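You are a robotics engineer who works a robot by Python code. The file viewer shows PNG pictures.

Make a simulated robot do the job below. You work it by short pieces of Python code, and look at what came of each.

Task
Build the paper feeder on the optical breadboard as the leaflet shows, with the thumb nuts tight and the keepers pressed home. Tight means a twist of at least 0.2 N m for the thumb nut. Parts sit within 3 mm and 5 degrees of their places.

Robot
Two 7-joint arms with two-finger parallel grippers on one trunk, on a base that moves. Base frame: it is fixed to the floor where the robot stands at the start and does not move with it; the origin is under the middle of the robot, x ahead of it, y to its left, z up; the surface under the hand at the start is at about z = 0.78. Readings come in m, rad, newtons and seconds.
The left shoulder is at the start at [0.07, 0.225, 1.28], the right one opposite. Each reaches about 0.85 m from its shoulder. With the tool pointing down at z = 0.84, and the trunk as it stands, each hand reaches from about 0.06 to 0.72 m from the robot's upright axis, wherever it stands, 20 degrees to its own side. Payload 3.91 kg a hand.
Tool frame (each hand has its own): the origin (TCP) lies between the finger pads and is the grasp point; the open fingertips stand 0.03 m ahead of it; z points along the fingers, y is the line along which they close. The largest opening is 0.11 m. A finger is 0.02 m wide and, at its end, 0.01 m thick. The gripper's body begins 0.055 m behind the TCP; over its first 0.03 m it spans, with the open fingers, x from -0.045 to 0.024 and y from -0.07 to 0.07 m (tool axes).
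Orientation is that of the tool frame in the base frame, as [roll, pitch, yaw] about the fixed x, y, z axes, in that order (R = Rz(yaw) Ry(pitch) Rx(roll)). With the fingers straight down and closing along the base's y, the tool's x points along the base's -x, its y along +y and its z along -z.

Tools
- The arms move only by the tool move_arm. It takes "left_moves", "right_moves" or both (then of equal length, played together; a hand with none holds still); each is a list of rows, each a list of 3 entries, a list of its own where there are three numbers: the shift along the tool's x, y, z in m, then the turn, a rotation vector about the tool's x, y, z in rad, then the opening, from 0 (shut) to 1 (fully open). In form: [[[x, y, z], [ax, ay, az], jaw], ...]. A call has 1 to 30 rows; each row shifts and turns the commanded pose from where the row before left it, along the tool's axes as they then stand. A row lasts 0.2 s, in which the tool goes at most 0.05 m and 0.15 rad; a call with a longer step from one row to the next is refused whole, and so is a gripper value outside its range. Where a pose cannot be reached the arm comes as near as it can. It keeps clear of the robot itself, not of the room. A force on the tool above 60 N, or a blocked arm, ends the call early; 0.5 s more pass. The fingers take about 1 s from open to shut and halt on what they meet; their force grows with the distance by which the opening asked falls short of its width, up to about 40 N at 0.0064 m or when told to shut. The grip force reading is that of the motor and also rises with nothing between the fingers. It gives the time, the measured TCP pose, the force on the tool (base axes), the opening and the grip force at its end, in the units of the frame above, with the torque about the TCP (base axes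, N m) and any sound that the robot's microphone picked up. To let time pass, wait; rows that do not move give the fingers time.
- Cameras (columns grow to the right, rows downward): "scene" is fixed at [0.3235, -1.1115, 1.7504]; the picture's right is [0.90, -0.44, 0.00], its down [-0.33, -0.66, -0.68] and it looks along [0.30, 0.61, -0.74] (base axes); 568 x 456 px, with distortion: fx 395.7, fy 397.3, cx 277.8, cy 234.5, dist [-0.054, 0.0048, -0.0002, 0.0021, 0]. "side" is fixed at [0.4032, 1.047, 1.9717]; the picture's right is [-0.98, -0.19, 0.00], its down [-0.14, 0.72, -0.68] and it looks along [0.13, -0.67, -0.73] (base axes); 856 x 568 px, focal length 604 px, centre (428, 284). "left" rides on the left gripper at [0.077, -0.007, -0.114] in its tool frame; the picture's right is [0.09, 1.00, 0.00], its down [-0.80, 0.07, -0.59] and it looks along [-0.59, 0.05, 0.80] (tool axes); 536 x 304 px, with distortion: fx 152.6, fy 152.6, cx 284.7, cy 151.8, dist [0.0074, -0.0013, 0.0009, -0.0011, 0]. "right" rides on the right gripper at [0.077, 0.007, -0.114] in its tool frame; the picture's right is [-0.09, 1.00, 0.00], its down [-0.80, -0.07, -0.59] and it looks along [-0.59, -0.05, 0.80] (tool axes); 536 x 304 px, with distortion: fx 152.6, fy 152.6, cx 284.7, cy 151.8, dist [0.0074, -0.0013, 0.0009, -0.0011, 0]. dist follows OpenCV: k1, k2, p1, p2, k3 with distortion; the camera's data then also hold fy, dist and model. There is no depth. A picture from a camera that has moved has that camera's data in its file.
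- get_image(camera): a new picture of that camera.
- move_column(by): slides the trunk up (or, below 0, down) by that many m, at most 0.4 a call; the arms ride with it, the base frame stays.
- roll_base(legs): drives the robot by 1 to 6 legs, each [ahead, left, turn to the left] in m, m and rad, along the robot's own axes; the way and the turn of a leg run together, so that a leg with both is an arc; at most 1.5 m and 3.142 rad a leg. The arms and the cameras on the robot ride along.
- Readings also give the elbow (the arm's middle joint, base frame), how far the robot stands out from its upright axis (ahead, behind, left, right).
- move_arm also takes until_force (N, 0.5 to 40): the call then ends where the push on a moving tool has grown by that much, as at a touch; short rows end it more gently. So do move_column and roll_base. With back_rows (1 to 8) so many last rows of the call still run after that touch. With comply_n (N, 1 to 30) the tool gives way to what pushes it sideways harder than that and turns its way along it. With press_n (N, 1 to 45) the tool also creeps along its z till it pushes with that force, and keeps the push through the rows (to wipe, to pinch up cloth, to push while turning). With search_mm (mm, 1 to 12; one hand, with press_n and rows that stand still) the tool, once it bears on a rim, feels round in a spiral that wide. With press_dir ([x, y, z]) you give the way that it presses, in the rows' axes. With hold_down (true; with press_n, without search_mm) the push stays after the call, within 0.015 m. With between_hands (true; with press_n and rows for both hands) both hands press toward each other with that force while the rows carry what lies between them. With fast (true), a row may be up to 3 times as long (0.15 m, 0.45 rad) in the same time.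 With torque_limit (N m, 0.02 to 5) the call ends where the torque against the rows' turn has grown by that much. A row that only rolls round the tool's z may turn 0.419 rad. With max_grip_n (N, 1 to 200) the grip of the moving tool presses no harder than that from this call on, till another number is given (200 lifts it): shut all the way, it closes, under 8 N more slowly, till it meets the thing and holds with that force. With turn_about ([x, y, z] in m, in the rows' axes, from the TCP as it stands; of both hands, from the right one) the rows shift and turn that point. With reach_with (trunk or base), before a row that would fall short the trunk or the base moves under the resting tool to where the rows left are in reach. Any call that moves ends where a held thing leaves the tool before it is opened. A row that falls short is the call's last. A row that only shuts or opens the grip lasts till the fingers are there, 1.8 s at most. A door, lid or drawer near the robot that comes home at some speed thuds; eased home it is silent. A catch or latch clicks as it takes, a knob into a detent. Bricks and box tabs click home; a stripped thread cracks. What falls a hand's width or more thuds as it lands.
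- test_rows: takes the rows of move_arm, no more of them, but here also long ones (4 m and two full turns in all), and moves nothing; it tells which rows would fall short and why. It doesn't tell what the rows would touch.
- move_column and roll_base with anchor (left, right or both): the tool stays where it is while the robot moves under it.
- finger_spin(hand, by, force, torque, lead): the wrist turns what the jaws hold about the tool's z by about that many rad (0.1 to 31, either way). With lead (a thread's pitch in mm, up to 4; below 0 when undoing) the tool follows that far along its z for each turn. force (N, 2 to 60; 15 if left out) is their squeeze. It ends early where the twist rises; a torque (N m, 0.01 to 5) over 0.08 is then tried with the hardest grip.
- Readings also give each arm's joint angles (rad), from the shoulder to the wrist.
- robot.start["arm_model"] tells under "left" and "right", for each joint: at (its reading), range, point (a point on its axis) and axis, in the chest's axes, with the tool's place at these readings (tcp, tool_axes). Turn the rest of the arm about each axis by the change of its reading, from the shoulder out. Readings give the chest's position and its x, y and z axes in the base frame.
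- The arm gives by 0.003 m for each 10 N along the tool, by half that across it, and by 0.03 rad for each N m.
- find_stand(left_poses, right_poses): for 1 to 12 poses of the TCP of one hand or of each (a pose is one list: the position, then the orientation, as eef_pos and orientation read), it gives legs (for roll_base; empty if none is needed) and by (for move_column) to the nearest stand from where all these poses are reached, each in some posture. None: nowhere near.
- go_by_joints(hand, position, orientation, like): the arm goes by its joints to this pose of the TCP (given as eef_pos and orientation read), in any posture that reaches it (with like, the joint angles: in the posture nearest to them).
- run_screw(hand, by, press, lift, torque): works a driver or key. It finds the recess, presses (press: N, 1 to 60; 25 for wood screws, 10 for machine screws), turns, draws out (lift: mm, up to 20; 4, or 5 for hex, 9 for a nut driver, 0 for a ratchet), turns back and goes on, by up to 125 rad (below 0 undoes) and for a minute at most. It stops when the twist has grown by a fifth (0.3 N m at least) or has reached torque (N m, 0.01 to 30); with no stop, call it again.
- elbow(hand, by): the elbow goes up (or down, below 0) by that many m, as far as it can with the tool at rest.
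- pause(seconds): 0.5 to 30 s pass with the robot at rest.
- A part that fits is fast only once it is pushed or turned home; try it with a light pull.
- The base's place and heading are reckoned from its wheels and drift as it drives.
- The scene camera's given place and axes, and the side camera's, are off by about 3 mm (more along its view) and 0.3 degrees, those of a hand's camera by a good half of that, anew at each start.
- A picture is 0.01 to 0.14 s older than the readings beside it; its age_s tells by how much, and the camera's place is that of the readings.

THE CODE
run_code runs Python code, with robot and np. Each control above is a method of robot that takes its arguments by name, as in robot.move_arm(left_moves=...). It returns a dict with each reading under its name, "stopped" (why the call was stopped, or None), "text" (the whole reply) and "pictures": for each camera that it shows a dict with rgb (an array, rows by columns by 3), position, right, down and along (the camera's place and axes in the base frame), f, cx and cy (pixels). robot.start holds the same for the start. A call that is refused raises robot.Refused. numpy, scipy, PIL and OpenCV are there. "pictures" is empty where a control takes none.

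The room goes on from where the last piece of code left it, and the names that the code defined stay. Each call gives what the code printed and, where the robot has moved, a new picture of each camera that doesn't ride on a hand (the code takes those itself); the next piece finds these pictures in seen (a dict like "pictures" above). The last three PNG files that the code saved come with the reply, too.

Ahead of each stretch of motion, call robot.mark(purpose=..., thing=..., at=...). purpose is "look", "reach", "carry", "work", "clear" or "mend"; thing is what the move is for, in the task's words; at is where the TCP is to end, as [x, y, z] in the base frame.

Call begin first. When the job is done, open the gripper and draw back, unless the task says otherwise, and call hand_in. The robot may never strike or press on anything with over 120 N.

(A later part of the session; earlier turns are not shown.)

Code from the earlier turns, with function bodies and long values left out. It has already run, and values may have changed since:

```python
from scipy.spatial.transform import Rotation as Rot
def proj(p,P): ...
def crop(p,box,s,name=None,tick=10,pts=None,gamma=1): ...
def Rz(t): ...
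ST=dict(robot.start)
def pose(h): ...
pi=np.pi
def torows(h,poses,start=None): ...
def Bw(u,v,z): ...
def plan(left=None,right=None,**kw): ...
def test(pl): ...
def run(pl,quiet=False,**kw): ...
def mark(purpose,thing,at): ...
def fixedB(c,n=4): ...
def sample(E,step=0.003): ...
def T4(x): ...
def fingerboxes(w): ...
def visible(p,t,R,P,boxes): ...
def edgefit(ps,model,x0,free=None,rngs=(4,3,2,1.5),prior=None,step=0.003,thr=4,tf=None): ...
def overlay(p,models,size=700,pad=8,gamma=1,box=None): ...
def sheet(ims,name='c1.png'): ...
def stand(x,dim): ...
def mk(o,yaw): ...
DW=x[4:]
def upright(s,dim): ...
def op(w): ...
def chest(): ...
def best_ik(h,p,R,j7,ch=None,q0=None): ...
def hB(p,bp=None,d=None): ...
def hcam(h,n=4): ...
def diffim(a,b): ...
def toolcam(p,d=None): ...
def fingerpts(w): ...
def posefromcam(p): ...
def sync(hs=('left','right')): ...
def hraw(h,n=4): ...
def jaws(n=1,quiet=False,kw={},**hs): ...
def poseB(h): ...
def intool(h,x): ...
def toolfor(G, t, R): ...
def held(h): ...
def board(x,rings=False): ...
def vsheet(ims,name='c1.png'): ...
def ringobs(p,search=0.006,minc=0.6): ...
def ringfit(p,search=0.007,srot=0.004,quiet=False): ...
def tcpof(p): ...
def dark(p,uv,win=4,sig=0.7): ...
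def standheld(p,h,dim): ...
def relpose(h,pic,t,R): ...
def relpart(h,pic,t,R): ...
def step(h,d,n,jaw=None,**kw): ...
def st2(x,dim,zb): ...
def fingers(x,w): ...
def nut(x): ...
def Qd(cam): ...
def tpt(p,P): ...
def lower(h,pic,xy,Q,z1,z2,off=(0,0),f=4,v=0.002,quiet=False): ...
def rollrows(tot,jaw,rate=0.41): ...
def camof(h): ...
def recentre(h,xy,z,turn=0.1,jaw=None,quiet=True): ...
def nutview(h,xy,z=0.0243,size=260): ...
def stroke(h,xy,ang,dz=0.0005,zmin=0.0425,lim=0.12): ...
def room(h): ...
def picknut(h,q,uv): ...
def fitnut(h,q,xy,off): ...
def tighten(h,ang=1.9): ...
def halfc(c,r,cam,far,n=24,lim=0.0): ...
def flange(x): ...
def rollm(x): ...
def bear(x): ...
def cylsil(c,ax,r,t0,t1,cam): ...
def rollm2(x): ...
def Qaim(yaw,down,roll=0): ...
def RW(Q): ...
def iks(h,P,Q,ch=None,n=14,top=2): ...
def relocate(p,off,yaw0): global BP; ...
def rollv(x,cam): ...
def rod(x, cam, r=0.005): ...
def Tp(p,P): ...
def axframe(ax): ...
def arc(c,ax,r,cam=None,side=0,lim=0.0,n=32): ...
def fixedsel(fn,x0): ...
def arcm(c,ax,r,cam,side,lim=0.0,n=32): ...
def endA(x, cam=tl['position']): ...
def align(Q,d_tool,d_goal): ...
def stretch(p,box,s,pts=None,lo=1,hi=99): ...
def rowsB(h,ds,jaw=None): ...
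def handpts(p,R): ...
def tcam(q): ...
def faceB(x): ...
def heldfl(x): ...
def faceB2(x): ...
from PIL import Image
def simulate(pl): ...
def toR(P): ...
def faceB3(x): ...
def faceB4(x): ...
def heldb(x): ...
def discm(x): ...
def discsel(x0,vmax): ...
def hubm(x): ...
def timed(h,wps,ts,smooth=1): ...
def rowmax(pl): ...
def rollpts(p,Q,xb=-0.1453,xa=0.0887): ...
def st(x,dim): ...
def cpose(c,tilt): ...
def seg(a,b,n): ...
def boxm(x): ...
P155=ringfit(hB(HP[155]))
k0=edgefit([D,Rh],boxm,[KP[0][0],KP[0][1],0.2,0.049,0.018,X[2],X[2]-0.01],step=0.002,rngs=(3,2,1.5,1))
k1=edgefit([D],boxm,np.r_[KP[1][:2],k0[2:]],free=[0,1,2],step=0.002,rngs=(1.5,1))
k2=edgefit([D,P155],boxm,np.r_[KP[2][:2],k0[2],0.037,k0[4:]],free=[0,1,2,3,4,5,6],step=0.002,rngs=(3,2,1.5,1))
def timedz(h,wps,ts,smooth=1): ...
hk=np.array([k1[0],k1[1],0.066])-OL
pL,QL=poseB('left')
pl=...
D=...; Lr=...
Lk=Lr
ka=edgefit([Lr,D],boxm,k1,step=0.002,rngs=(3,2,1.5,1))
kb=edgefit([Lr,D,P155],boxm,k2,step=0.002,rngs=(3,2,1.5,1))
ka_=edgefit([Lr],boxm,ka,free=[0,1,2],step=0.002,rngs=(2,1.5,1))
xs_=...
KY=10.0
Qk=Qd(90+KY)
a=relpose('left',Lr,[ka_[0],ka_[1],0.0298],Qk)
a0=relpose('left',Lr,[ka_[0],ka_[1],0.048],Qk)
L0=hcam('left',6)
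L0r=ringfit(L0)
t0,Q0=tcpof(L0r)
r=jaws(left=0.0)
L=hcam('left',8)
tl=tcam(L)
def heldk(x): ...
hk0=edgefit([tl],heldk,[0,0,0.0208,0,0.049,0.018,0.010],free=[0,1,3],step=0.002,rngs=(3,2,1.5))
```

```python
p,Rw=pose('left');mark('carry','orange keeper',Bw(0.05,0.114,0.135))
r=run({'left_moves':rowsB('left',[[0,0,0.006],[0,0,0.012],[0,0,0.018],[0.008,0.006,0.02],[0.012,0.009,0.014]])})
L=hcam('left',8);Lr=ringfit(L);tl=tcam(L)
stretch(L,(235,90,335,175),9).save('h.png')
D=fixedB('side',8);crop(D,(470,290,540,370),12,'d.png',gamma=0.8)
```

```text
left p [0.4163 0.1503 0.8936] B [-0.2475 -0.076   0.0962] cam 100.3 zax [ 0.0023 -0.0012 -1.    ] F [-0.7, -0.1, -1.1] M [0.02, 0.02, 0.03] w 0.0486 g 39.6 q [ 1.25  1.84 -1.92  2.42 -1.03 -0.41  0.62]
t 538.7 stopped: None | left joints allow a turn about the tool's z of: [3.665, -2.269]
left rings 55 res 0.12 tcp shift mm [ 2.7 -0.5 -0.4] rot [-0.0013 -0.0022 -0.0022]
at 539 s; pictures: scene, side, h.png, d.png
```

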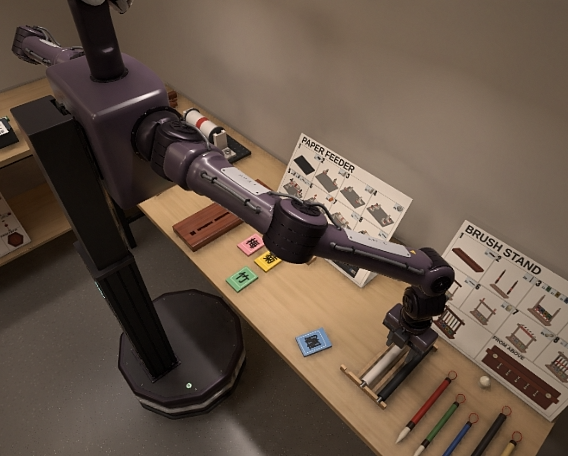

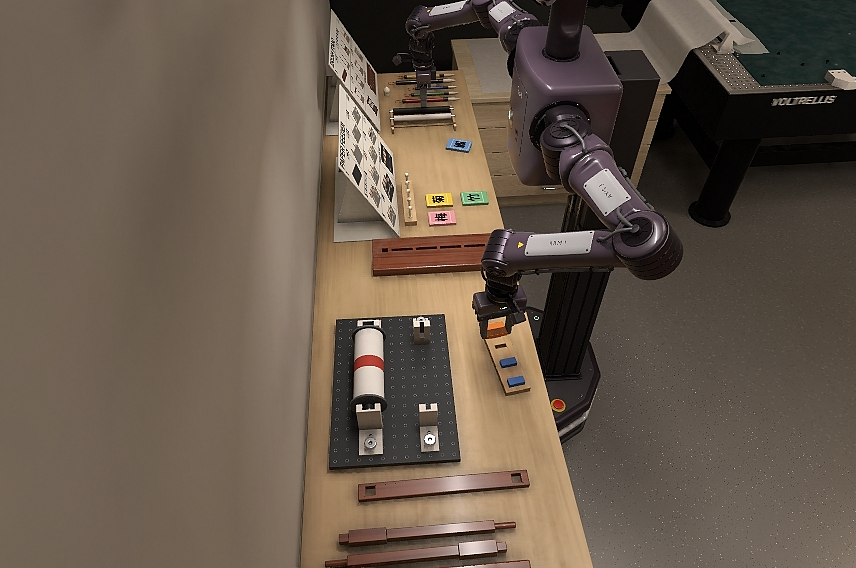

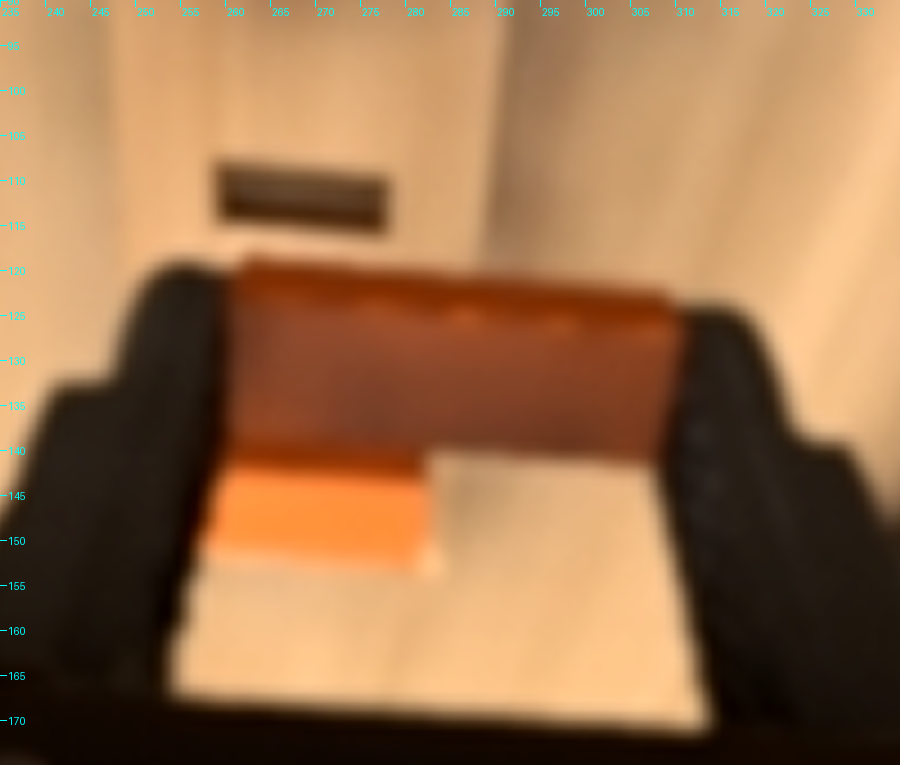

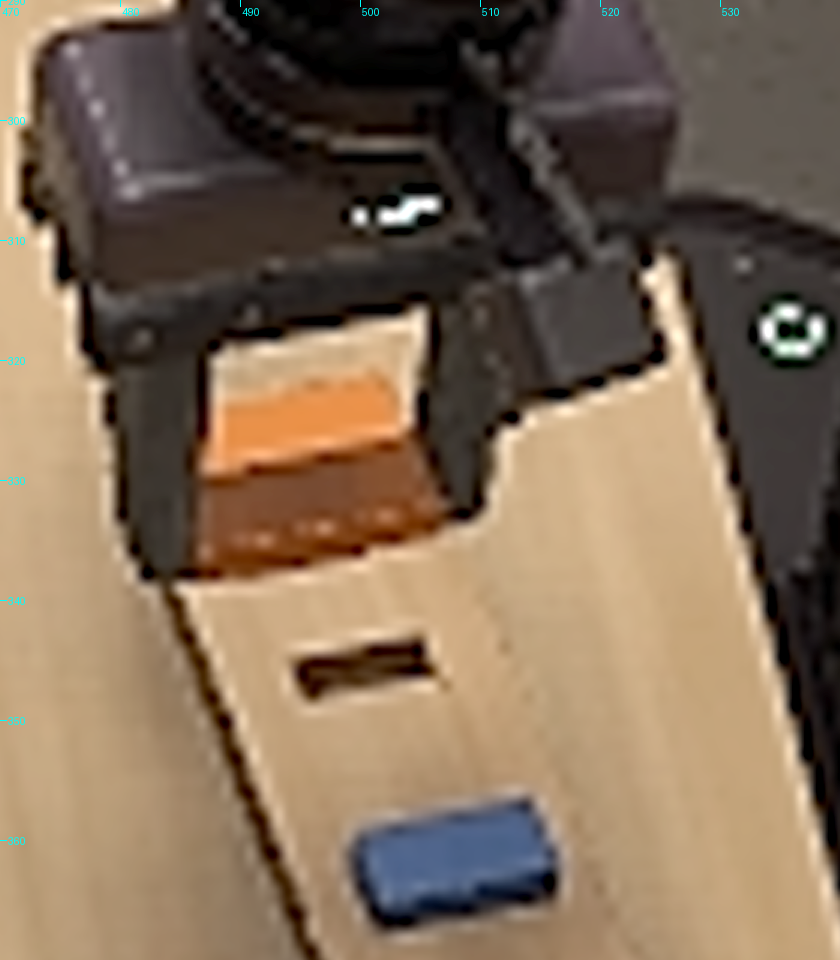

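```python
def rectm(x):
    E,b,T_=boxm(np.r_[x[:6],x[5]-0.001]);return [E[i] for i in (0,3,6,9)],[],T_
h_=edgefit([Lr,D],rectm,[ka_[0],ka_[1],0.1745,0.028,0.011,-0.0015],step=0.001,rngs=(2,1.5,1))
h2=edgefit([Lr],rectm,[ka_[0],ka_[1],0.1745,0.028,0.011,-0.001],free=[0,1,3,4],step=0.001,rngs=(2,1.5,1))
print(Rz(-0.1745)[:2,:2]@(h_[:2]-ka_[:2]),Rz(-0.1745)[:2,:2]@(h2[:2]-ka_[:2]))
k0b=edgefit([Lk],boxm,np.r_[k0[:3],ka[3:]],free=[0,1,2],step=0.002,rngs=(2,1.5,1))
hk1=edgefit([tl],heldk,hk0,free=[0,1,3],step=0.002,rngs=(2,1.5))
overlay(Lr,[rectm(h_)],pad=10).save('h.png')
t,Q=tcpof(Lr);E,bx,(tt,RR)=heldk(hk1)
overlay(D,[(E,bx,(t+Q@tt,Q@RR)),rectm(h_)],pad=5,gamma=0.8).save('d.png')
S=fixedB('scene');print(proj(S,t))
```

```text
fit [-0.2656 -0.0896  0.164   0.0281  0.0101 -0.0011] n 152 med 0.12
fit [-0.2655 -0.0895  0.1745  0.028   0.0101 -0.001 ] n 74 med 0.0
[0.     0.0009] [0.0001 0.0009]
fit [-0.256  -0.1447  0.1834  0.0491  0.018   0.009  -0.0015] n 73 med 0.13
fit [ 0.0011 -0.      0.0208 -0.0037  0.049   0.018   0.01  ] n 101 med 0.14
[146.1709 154.7585]
at 539 s; pictures: h.png, d.png
```

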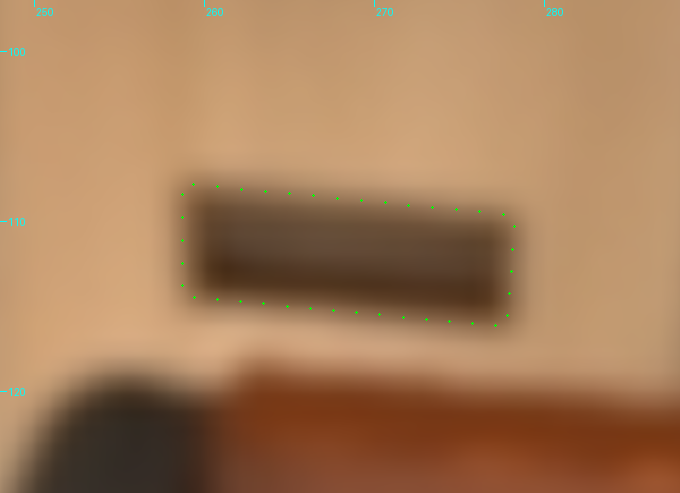

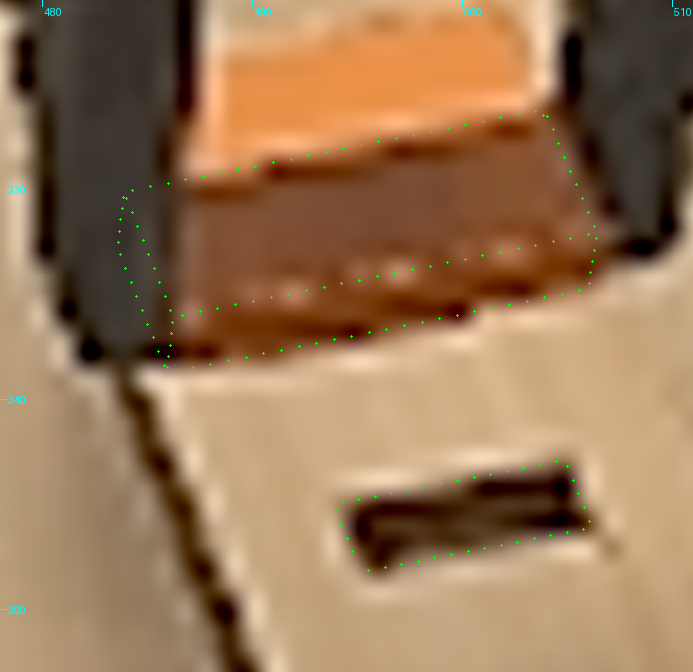

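```python
OL=np.array([0.0042,-0.003,0.0005])
hv=np.array([0.05,0.113-0.0011,0.129])-OL
pl=plan(left=[(Bw(-0.15,0.0,0.15),RW(Qd(95)),None),(Bw(hv[0]-0.02,hv[1]-0.005,0.157),RW(Qd(90.2)),None),(Bw(*hv),RW(Qd(90.2)),None)],vmax=0.04,blend=0.03);r=test(pl)
for p1,Q1 in simulate(pl)['left']: print(p1,end=' | ')
if 'every row' in r['text']:
    r=run(pl);L=hcam('left',8);Lr=ringfit(L);tl=tcam(L)
    Image.fromarray(L['rgb'].astype(np.uint8)).resize((1072,608),Image.LANCZOS).save('s.png')
    stretch(L,(240,80,330,150),10).save('h.png')
    D=fixedB('side',8);crop(D,(340,370,396,432),14,'d.png',gamma=0.8)
```

```text
11 rows
every row is in reach
[-0.2476 -0.0745  0.0976] | [-0.2338 -0.064   0.105 ] | [-0.2064 -0.043   0.1198] | [-0.1789 -0.022   0.1345] | [-0.1506 -0.0012  0.1469] | [-0.1197  0.0189  0.1512] | [-0.0878  0.0389  0.1525] | [-0.056   0.0588  0.1537] | [-0.0241  0.0787  0.155 ] | [0.0078 0.0986 0.1563] | [0.0351 0.1122 0.1437] | [0.0458 0.1149 0.1285] | left p [0.6532 0.4062 0.9251] B [0.045  0.1139 0.1277] cam 90.5 zax [-0.0021  0.0057 -1.    ] F [-0.3, -0.1, 0.2] M [0.01, 0.02, 0.02] w 0.0486 g 39.9 q [ 1.46  1.11 -1.73  1.03 -1.32  0.08 -0.06]
t 541.5 stopped: None | left joints allow a turn about the tool's z of: [3.142, -3.142]
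left rings 32 res 0.1 tcp shift mm [ 3.7 -1.3  1.3] rot [-0.0007  0.0017 -0.0017]
at 542 s; pictures: scene, side, s.png, h.png, d.png
```

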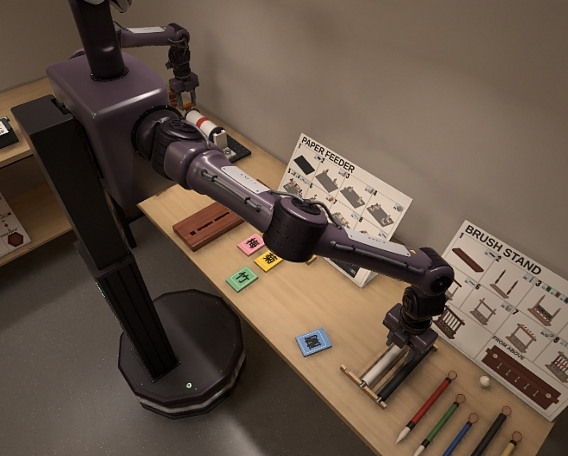

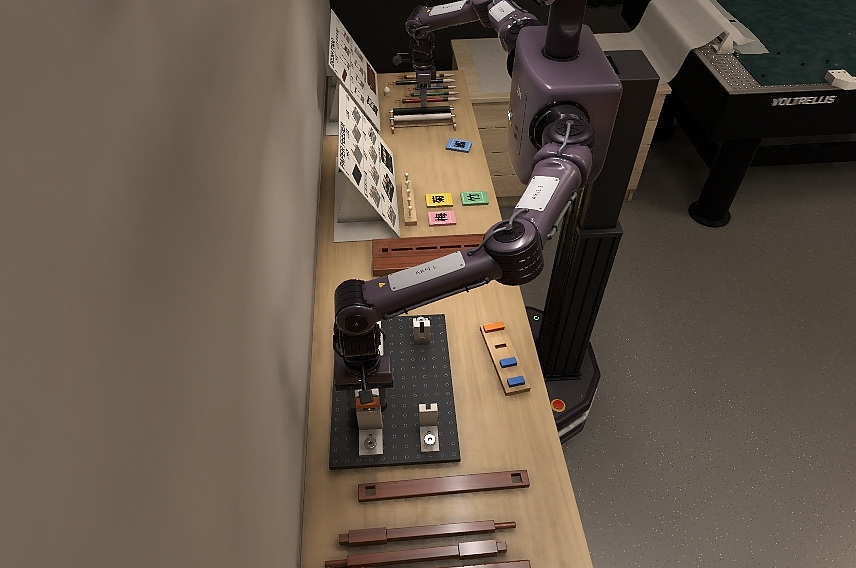

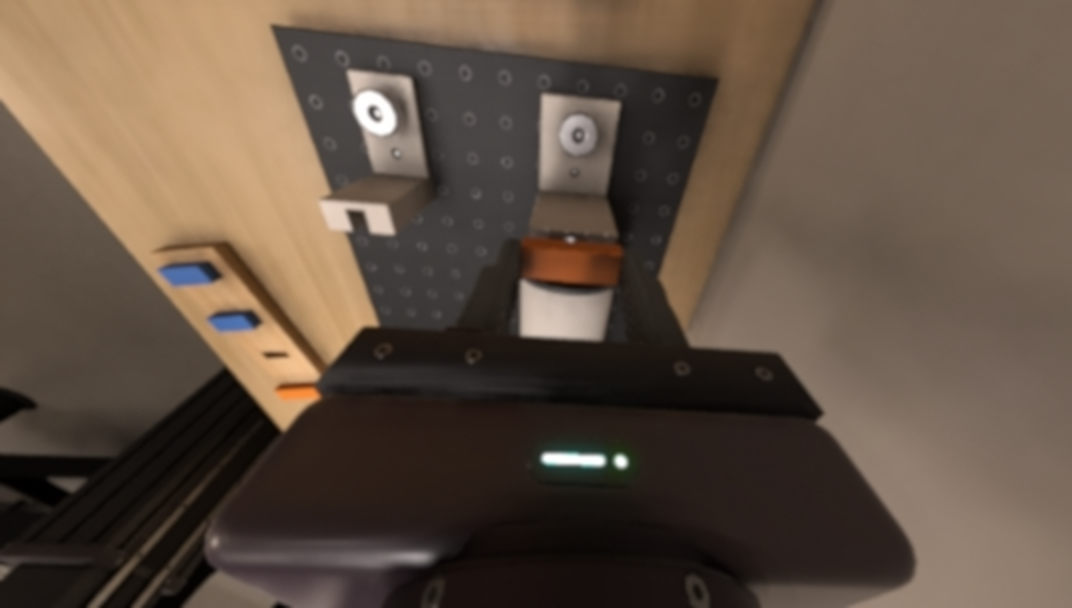

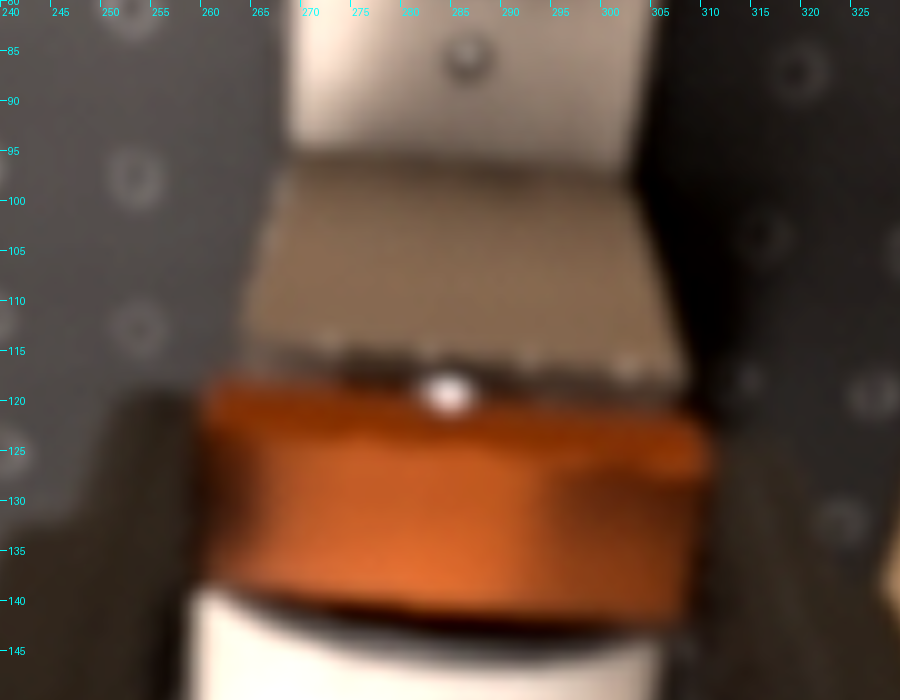

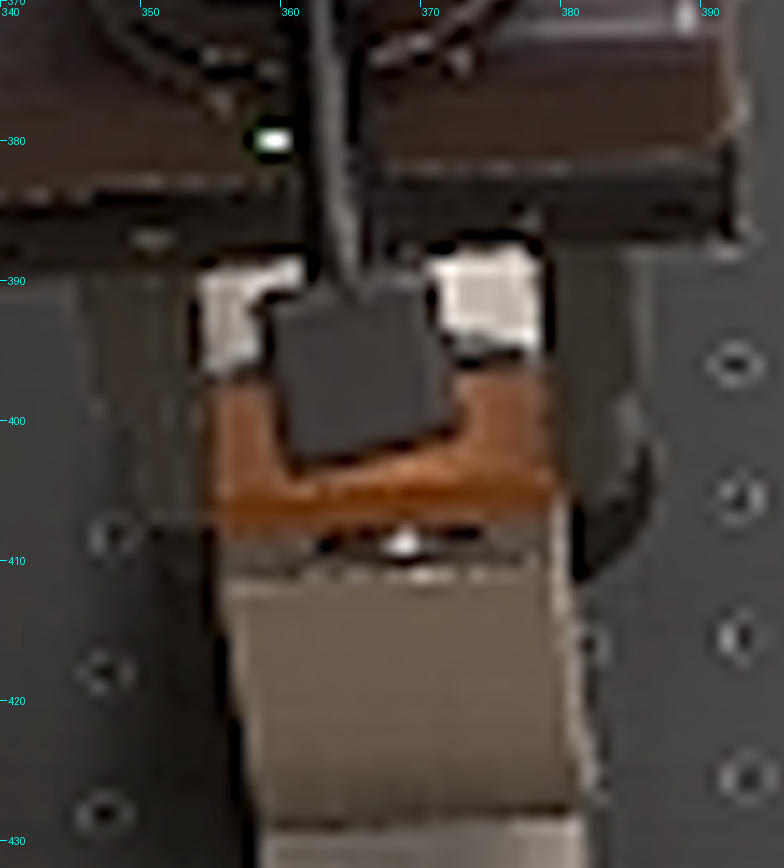

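```python
def hidden_by_keeper(q,hk):
    t,Q=tcpof(q);E,bx,(tt,RR)=heldk(hk);P=np.array([p_ for e in E for p_ in e])@RR.T+tt;return proj(q,t+P@Q.T)[:,1].min()
def standvis(q,x0,dim,vmax):
    E,bx,(t,R)=stand(np.array(x0,float),dim);E2=[]
    for a_,b_ in E:
        n=max(1,int(np.linalg.norm(b_-a_)/0.004))
        for i in range(n):
            p0_,p1_=a_+(b_-a_)*i/n,a_+(b_-a_)*(i+1)/n
            if max(proj(q,np.array([p0_,p1_])@R.T+t)[:,1])<vmax: E2.append((p0_,p1_))
    return lambda x:(E2,bx,T4(x))
def keeperfit(q,hk,x0,dim,name='h.png'):
    tl=tcam(q);hk=edgefit([tl],heldk,hk,free=[0,1,3],step=0.002,rngs=(2,1.5))
    m=standvis(q,x0,dim,hidden_by_keeper(q,hk)-1.2);xs=edgefit([q],m,x0,free=[0,1,3],step=0.002,rngs=(2,1.5,1),thr=3)
    t,Q=tcpof(q);E,bx,(tt,RR)=heldk(hk)
    overlay(q,[m(xs),(E,bx,(t+Q@tt,Q@RR))],size=900,gamma=0.8).save(name)
    top=xs[:3]+Rz(xs[3])@np.array([(dim[2]+dim[3])/2,0,dim[1]]);kb_=t+Q@(tt+[0,0,0.010])
    print('upright top',top,'yaw',round(float(np.degrees(xs[3])),2),'keeper bottom',kb_,'diff mm',np.round((top-kb_)*1000,1),'tool yaw',round(float(np.degrees(np.arctan2(Q[1,0],Q[0,0]))),2),'z',Q[:,2])
    return hk,xs,top
hk1,xs,top=keeperfit(Lr,hk1,[0.05,0.1625,0,pi/2],DW)
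```

```text
fit [ 0.0011  0.0001  0.0208 -0.0049  0.049   0.018   0.01  ] n 99 med 0.28
fit [0.0501 0.1627 0.     1.5789] n 187 med 0.25
upright top [0.0505 0.1142 0.0827] yaw 90.46 keeper bottom [0.0495 0.1146 0.0979] diff mm [  1.   -0.5 -15.2] tool yaw 90.21 z [-0.0016  0.0051 -1.    ]
at 542 s; pictures: h.png
```

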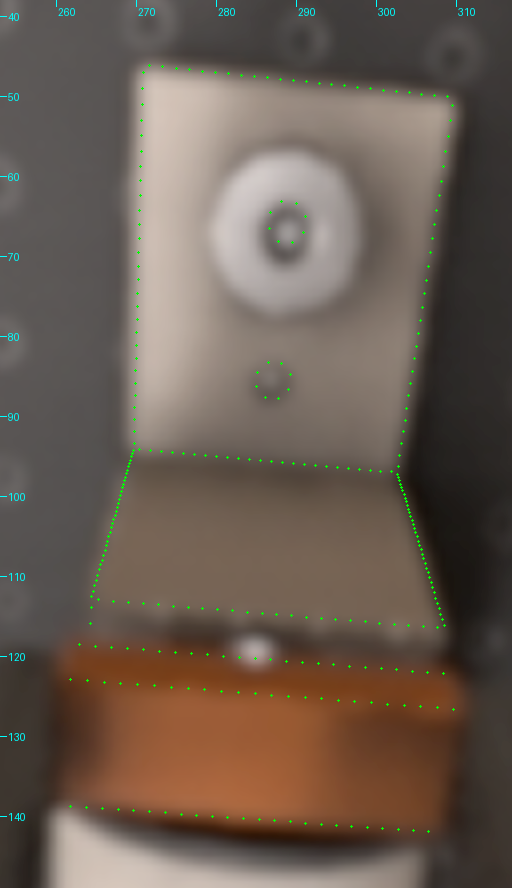

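```python
def kpose(q,hk,c,yaw=90.2):
    Q=Qd(yaw);return relpose('left',q,np.array(c)-Q@(hk[:3]+[0,0,0.010]),Q)
def kwhere(hk):
    L=hcam('left',6);q=ringfit(L,quiet=True);t,Q=tcpof(q);hk=edgefit([tcam(L)],heldk,hk,free=[0,1,3],step=0.002,rngs=(2,1.5));print('keeper bottom',t+Q@(hk[:3]+[0,0,0.010]));return q,hk
W=[kpose(Lr,hk1,[0.0502,0.1131,0.094]),kpose(Lr,hk1,[0.0502,0.1131,0.0805])]
mark('work','orange keeper',W[1][0])
poses=[];cur=pose('left')
for w,n in zip(W,(2,9)): poses+=seg(cur,w,n);cur=w
r=run({'left_moves':torows('left',poses)},until_force=6)
Lr,hk1=kwhere(hk1);stretch(Lr,(240,80,330,150),10).save('h.png')
```

```text
left p [0.6547 0.4056 0.9118] B [0.0463 0.113  0.1144] cam 90.4 zax [-0.0035 -0.0009 -1.    ] F [-1.8, -1.2, 1.2] M [0.12, 0.02, 0.03] w 0.0486 g 40.0 q [ 1.42  1.09 -1.73  1.   -1.29  0.1  -0.07]
t 544.3 stopped: stopped in row 11 (left hand): the force on the tool changed by as much as was asked; the commanded pose now lies on the row's line, as far along as the tool got | left joints allow a turn about the tool's z of: [3.142, -3.142] heard: snap stopped in row 11 (left hand): the force on the tool changed by as much as was asked; the commanded pose now lies on the row's line, as far along as the tool got
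fit [0.0006 0.0002 0.0208 0.0068 0.049  0.018  0.01  ] n 101 med 0.23
keeper bottom [0.0505 0.1133 0.0844]
at 544 s; pictures: scene, side, h.png
```

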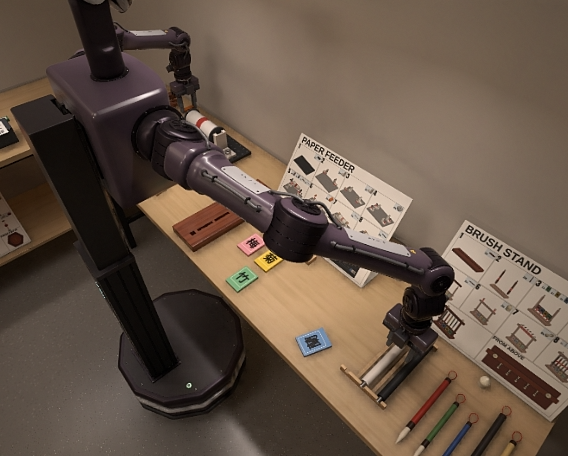

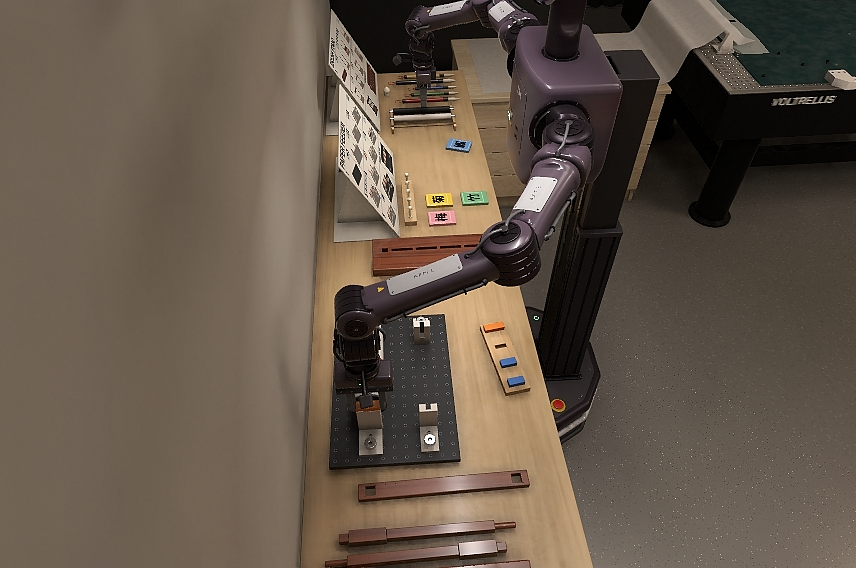

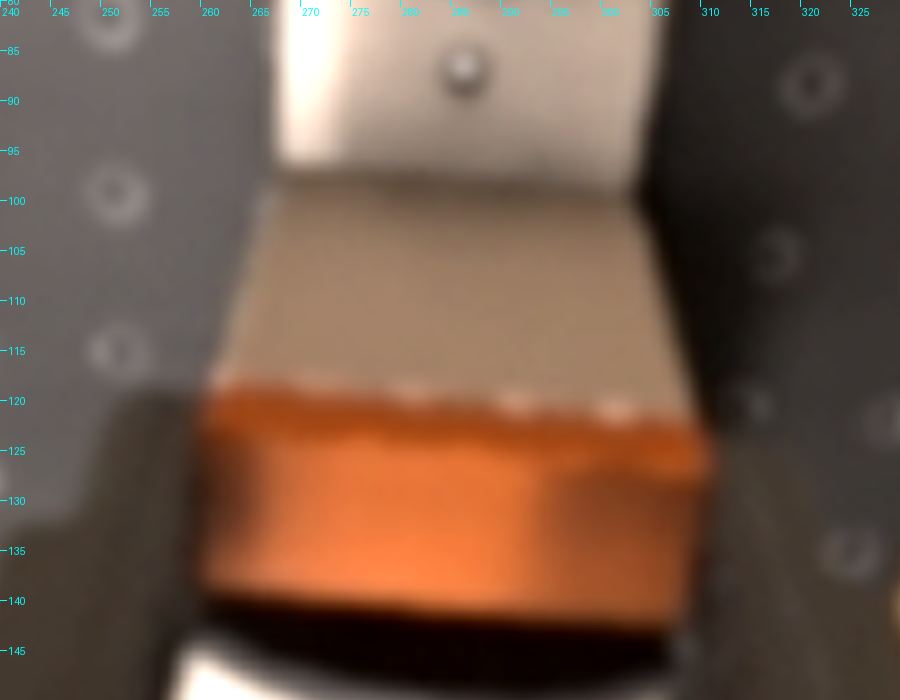

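```python
z0=pose('left')[0][2]
r=run({'left_moves':[[[0,0,0.001],[0,0,0],0.0]]*7},until_force=15);z1=pose('left')[0][2]
Lr,hk1=kwhere(hk1)
r=run({'left_moves':[[[0,0,-0.0007],[0,0,0],0.0]]*6},until_force=4.5)
Lr,hk1=kwhere(hk1);stretch(Lr,(240,80,330,150),10).save('h.png')
```

```text
left p [0.6548 0.4056 0.9118] B [0.0464 0.113  0.1144] cam 90.5 zax [-0.0027 -0.0038 -1.    ] F [-2.5, -1.6, 2.8] M [0.1, 0.03, -0.01] w 0.0486 g 39.8 q [ 1.42  1.09 -1.73  1.   -1.29  0.1  -0.07]
t 546.5 stopped: stopped in row 7 (left hand): the force on the tool changed by as much as was asked; the commanded pose now lies on the row's line, as far along as the tool got | left joints allow a turn about the tool's z of: [3.142, -3.142] stopped in row 7 (left hand): the force on the tool changed by as much as was asked; the commanded pose now lies on the row's line, as far along as the tool got
fit [0.0006 0.0002 0.0208 0.0072 0.049  0.018  0.01  ] n 101 med 0.24
keeper bottom [0.0505 0.1133 0.0844]
left p [0.6548 0.4056 0.9118] B [0.0464 0.113  0.1144] cam 90.5 zax [-0.0027 -0.0038 -1.    ] F [-1.9, -2.0, 0.5] M [0.17, 0.03, 0.02] w 0.0486 g 39.7 q [ 1.42  1.09 -1.73  1.   -1.29  0.1  -0.07]
t 548.0 stopped: stopped in row 5 (left hand): the force on the tool changed by as much as was asked; the commanded pose now lies on the row's line, as far along as the tool got | left joints allow a turn about the tool's z of: [3.142, -3.142] stopped in row 5 (left hand): the force on the tool changed by as much as was asked; the commanded pose now lies on the row's line, as far along as the tool got
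fit [0.0006 0.0003 0.0208 0.0081 0.049  0.018  0.01  ] n 100 med 0.25
keeper bottom [0.0507 0.1133 0.0844]
at 548 s; pictures: scene, side, h.png
```

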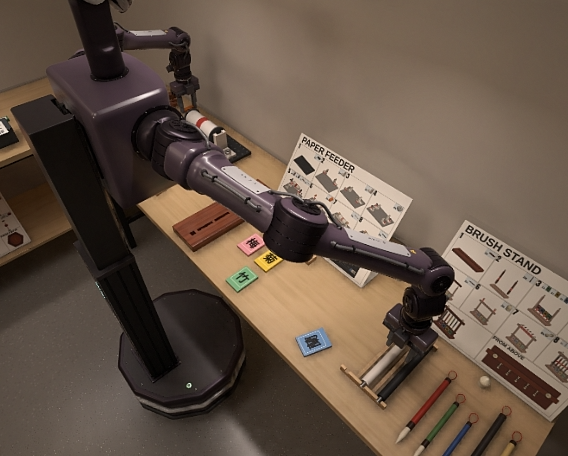

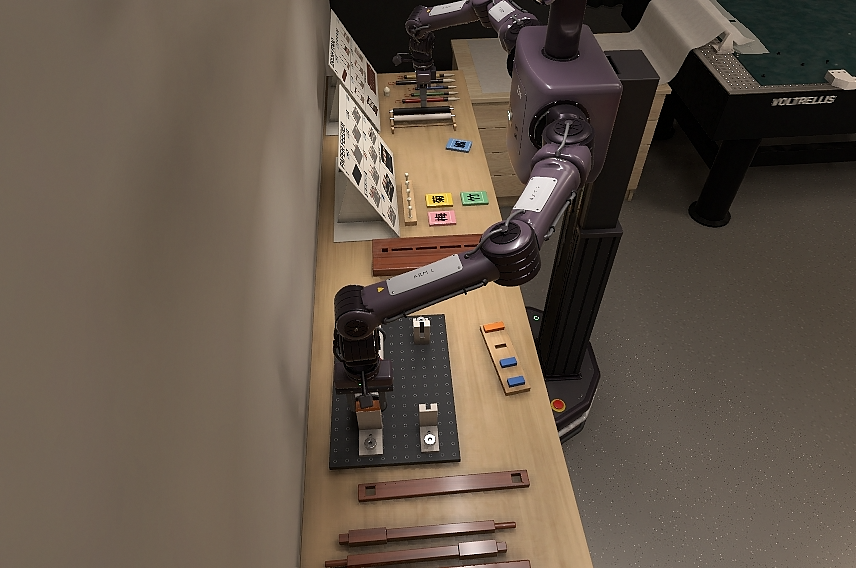

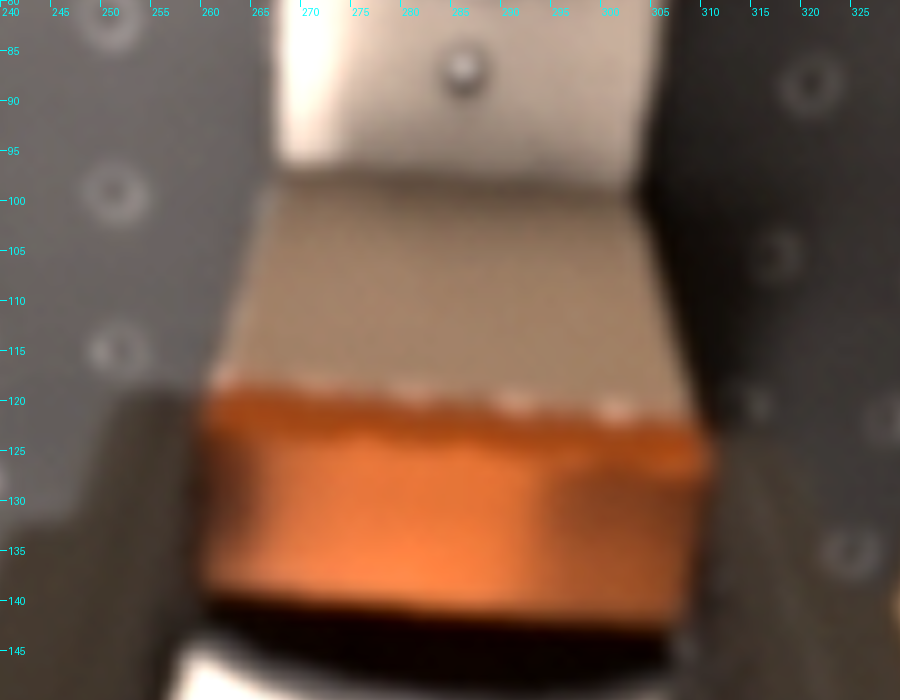

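```python
pL,QL=poseB('left');mark('clear','orange keeper',Bw(*(pL+[0,0,0.035])));r=jaws(left=op(0.066),quiet=True);print(ST['left_grip_width'])
OK_=np.array([0.0026,-0.001,0.0]);hk_=np.array([k0b[0],k0b[1],0.056])-OK_
pl=plan(left=[(Bw(*(pL+[0,0,0.035])),None,None),(Bw(hk_[0]+0.05,hk_[1]+0.04,0.125),RW(Qd(98)),None),(Bw(*hk_),RW(Qd(100.2)),op(0.064))],vmax=0.042,blend=0.025);r=test(pl)
for p1,Q1 in simulate(pl)['left']: print(p1,end=' | ')
if 'every row' in r['text']:
    mark('reach','orange keeper',Bw(*hk_));r=run(pl);L=hcam('left',8);Lr=ringfit(L)
    kc=edgefit([Lr],boxm,k0b,free=[0,1,2],step=0.002,rngs=(3,2,1.5,1));overlay(Lr,[boxm(kc)],pad=25,size=900).save('h.png')
    D=fixedB('side',8);crop(D,(345,390,391,432),16,'d.png',gamma=0.8)
    kk=edgefit([D],boxm,[0.05,0.114,0,0.05,0.018,0.092,0.082],free=[0,1,2,5,6],prior=[1,0.001,1,1,1,1,1],step=0.002,rngs=(1.5,1))
```

```text
0.0658
13 rows
every row is in reach
[0.0461 0.1133 0.1161] | [0.0469 0.114  0.1354] | [0.0295 0.0991 0.1486] | [0.     0.074  0.1457] | [-0.0295  0.0489  0.1428] | [-0.0589  0.0238  0.1399] | [-0.0884 -0.0013  0.1369] | [-0.1179 -0.0264  0.134 ] | [-0.1474 -0.0515  0.1311] | [-0.1768 -0.0767  0.1281] | [-0.2052 -0.1007  0.122 ] | [-0.2276 -0.1189  0.0987] | [-0.2482 -0.1354  0.0702] | [-0.2586 -0.1437  0.056 ] | left p [0.421  0.0801 0.8532] B [-0.2602 -0.1452  0.0558] cam 100.0 zax [ 0.0019 -0.0003 -1.    ] F [0.2, 0.0, -0.4] M [0.0, 0.02, 0.0] w 0.0647 g 0.1 q [ 1.    1.52 -1.9   2.41 -0.9  -0.64  0.84]
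t 553.6 stopped: None | left joints allow a turn about the tool's z of: [3.84, -2.094]
left rings 28 res 0.08 tcp shift mm [ 2.2 -1.5  0.6] rot [-0.0027  0.0014 -0.0034]
fit [-0.2557 -0.1448  0.1764  0.0491  0.018   0.009  -0.0015] n 101 med 0.1
fit [0.0491 0.1137 0.     0.05   0.018  0.0947 0.0817] n 127 med 0.15
at 554 s; pictures: scene, side, h.png, d.png
```

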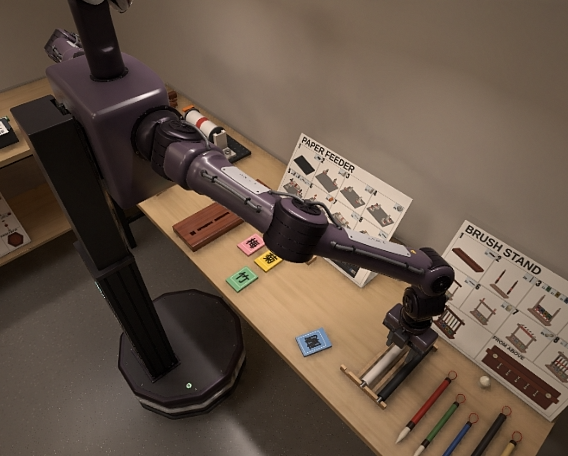

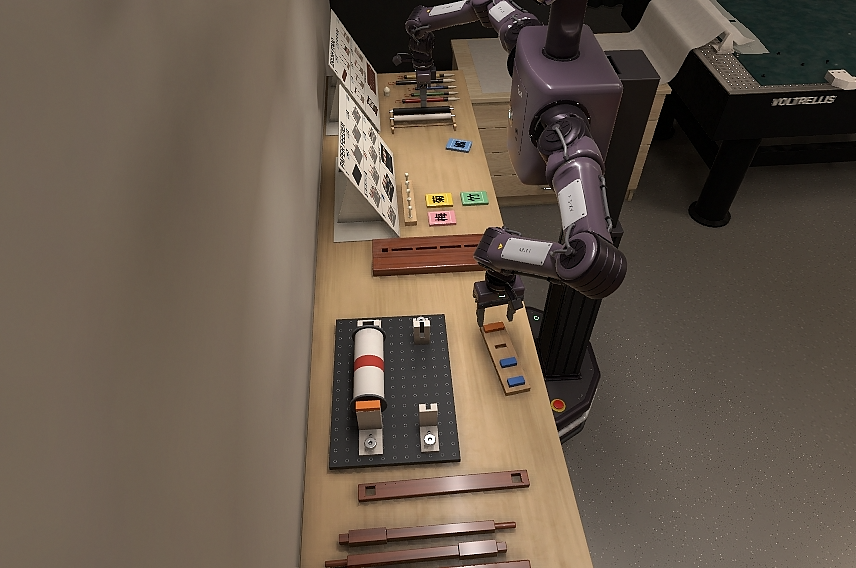

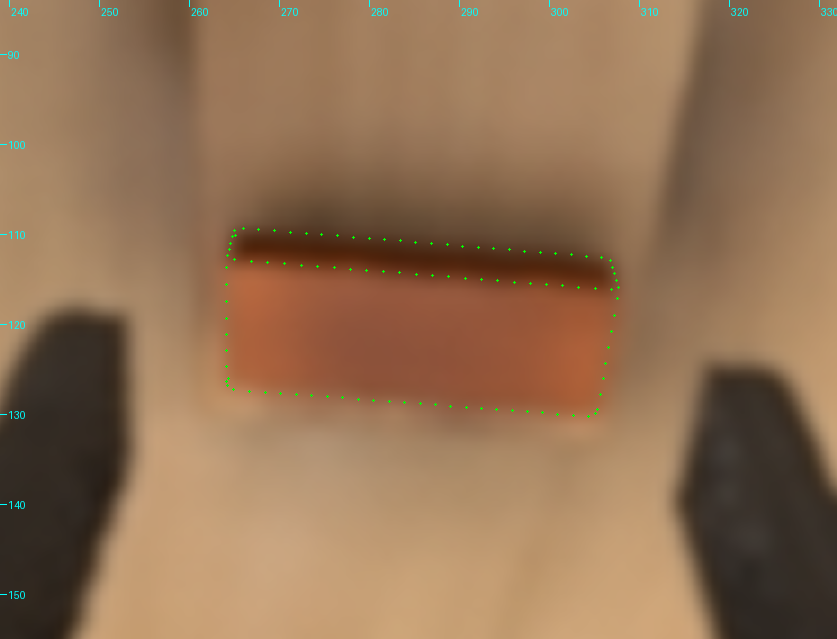

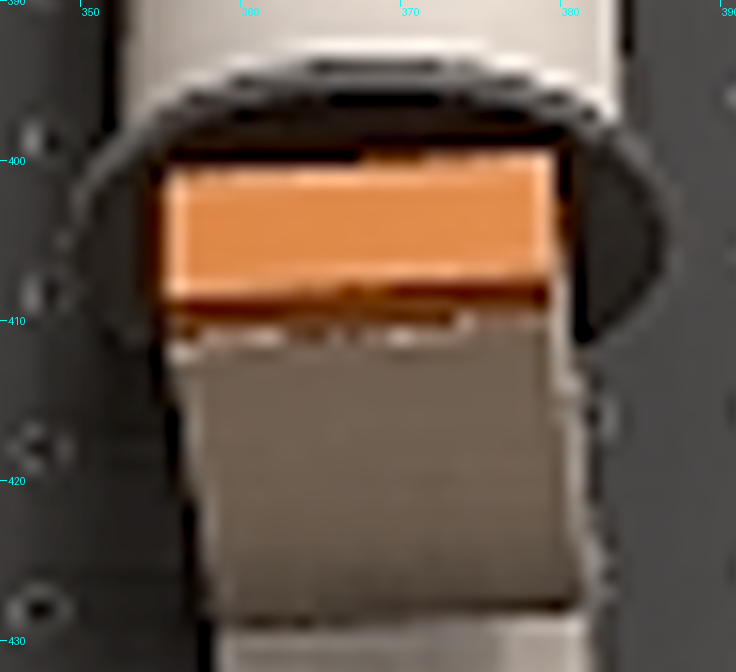

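```python
def pickkeeper(q,k,L_,name):
    a=relpose('left',q,[k[0],k[1],0.0298],Qk);a0=relpose('left',q,[k[0],k[1],0.044],Qk)
    mark('reach',name,a[0])
    run(plan(left=[(a0[0],a0[1],op(L_+0.014)),(a[0],a[1],op(L_+0.013))],vmax=0.014,blend=0.01),quiet=True)
    jaws(left=0.0)
    L=hcam('left',8);t,Q=tcpof(ringfit(L));print('tcp',t)
    return edgefit([tcam(L)],heldk,[0,0,t[2]-0.009,0,L_,0.018,0.010],free=[0,1,3],step=0.002,rngs=(3,2,1.5))
hk2=pickkeeper(Lr,kc,0.049,'orange keeper')
pL,QL=poseB('left');OL=np.array([0.0042,-0.002,0.0008])
hv=np.array([0.05,-0.113-hk2[0],0.129])-OL
pl=plan(left=[(Bw(*(pL+[0,0,0.04])),None,None),(Bw(-0.16,-0.135,0.14),RW(Qd(96)),None),(Bw(hv[0]-0.015,hv[1]-0.002,0.152),RW(Qd(90.2)),None),(Bw(*hv),RW(Qd(90.2)),None)],vmax=0.036,blend=0.02);r=test(pl)
for p1,Q1 in simulate(pl)['left']: print(p1,end=' | ')
if 'every row' in r['text'] and abs(ST['left_grip_width']-0.0486)<0.002:
    mark('carry','orange keeper',Bw(*hv));r=run(pl);L=hcam('left',8);Lr=ringfit(L)
    Image.fromarray(L['rgb'].astype(np.uint8)).resize((1072,608),Image.LANCZOS).save('s.png')
    t,Q=tcpof(Lr);E,bx,(tt,RR)=heldk(hk2);print('keeper bottom',t+Q@(tt+[0,0,0.01]),Q)
    overlay(Lr,[stand(np.array([0.05,-0.1625,0,-pi/2]),DW),(E,bx,(t+Q@tt,Q@RR))],size=900,gamma=0.8,box=(240,85,330,175)).save('h.png')
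    D=fixedB('side',8);crop(D,(340,295,396,345),14,'d.png',gamma=0.8)
```

```text
left p [0.4228 0.0818 0.8261] B [-0.258  -0.1439  0.0287] cam 100.4 zax [ 0.0019 -0.0002 -1.    ] F [0.8, 1.0, 0.1] M [0.01, 0.05, -0.04] w 0.0489 g 40.3 q [ 1.12  1.46 -2.1   2.34 -0.78 -0.65  0.79]
t 556.2 stopped: None | left joints allow a turn about the tool's z of: [3.84, -2.094]
left rings 20 res 0.06 tcp shift mm [ 1.9 -1.7  0.4] rot [-0.0031  0.0036 -0.0029]
tcp [-0.2551 -0.1436  0.0293]
fit [-0.0004 -0.0001  0.0203 -0.0099  0.049   0.018   0.01  ] n 96 med 0.11
12 rows
every row is in reach
[-0.257  -0.1419  0.0289] | [-0.257  -0.1419  0.0463] | [-0.2467 -0.1411  0.0757] | [-0.2194 -0.1392  0.0964] | [-0.1915 -0.1372  0.1169] | [-0.1631 -0.1351  0.1358] | [-0.1301 -0.1315  0.1419] | [-0.0958 -0.1274  0.144 ] | [-0.0614 -0.1234  0.1462] | [-0.0271 -0.1194  0.1484] | [ 0.0072 -0.1153  0.1505] | [ 0.0365 -0.1118  0.1427] | [ 0.0458 -0.1106  0.1282] | left p [0.7082 0.1885 0.9234] B [ 0.0449 -0.1106  0.126 ] cam 90.2 zax [-0.0025 -0.0048 -1.    ] F [-0.1, -0.1, 0.0] M [-0.05, -0.02, -0.01] w 0.0489 g 39.9 q [ 1.55  0.95 -1.85  1.57 -1.27 -0.    0.62]
t 559.2 stopped: None | left joints allow a turn about the tool's z of: [3.84, -2.443]
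left rings 34 res 0.12 tcp shift mm [ 3.7 -2.9  0.8] rot [-0.0014  0.002  -0.0029]
keeper bottom [ 0.0489 -0.1116  0.0962] [[ 0.0009  1.     -0.0054]
 [ 1.     -0.0009 -0.0069]
 [-0.0069 -0.0054 -1.    ]]
at 559 s; pictures: scene, side, s.png, h.png, d.png
```

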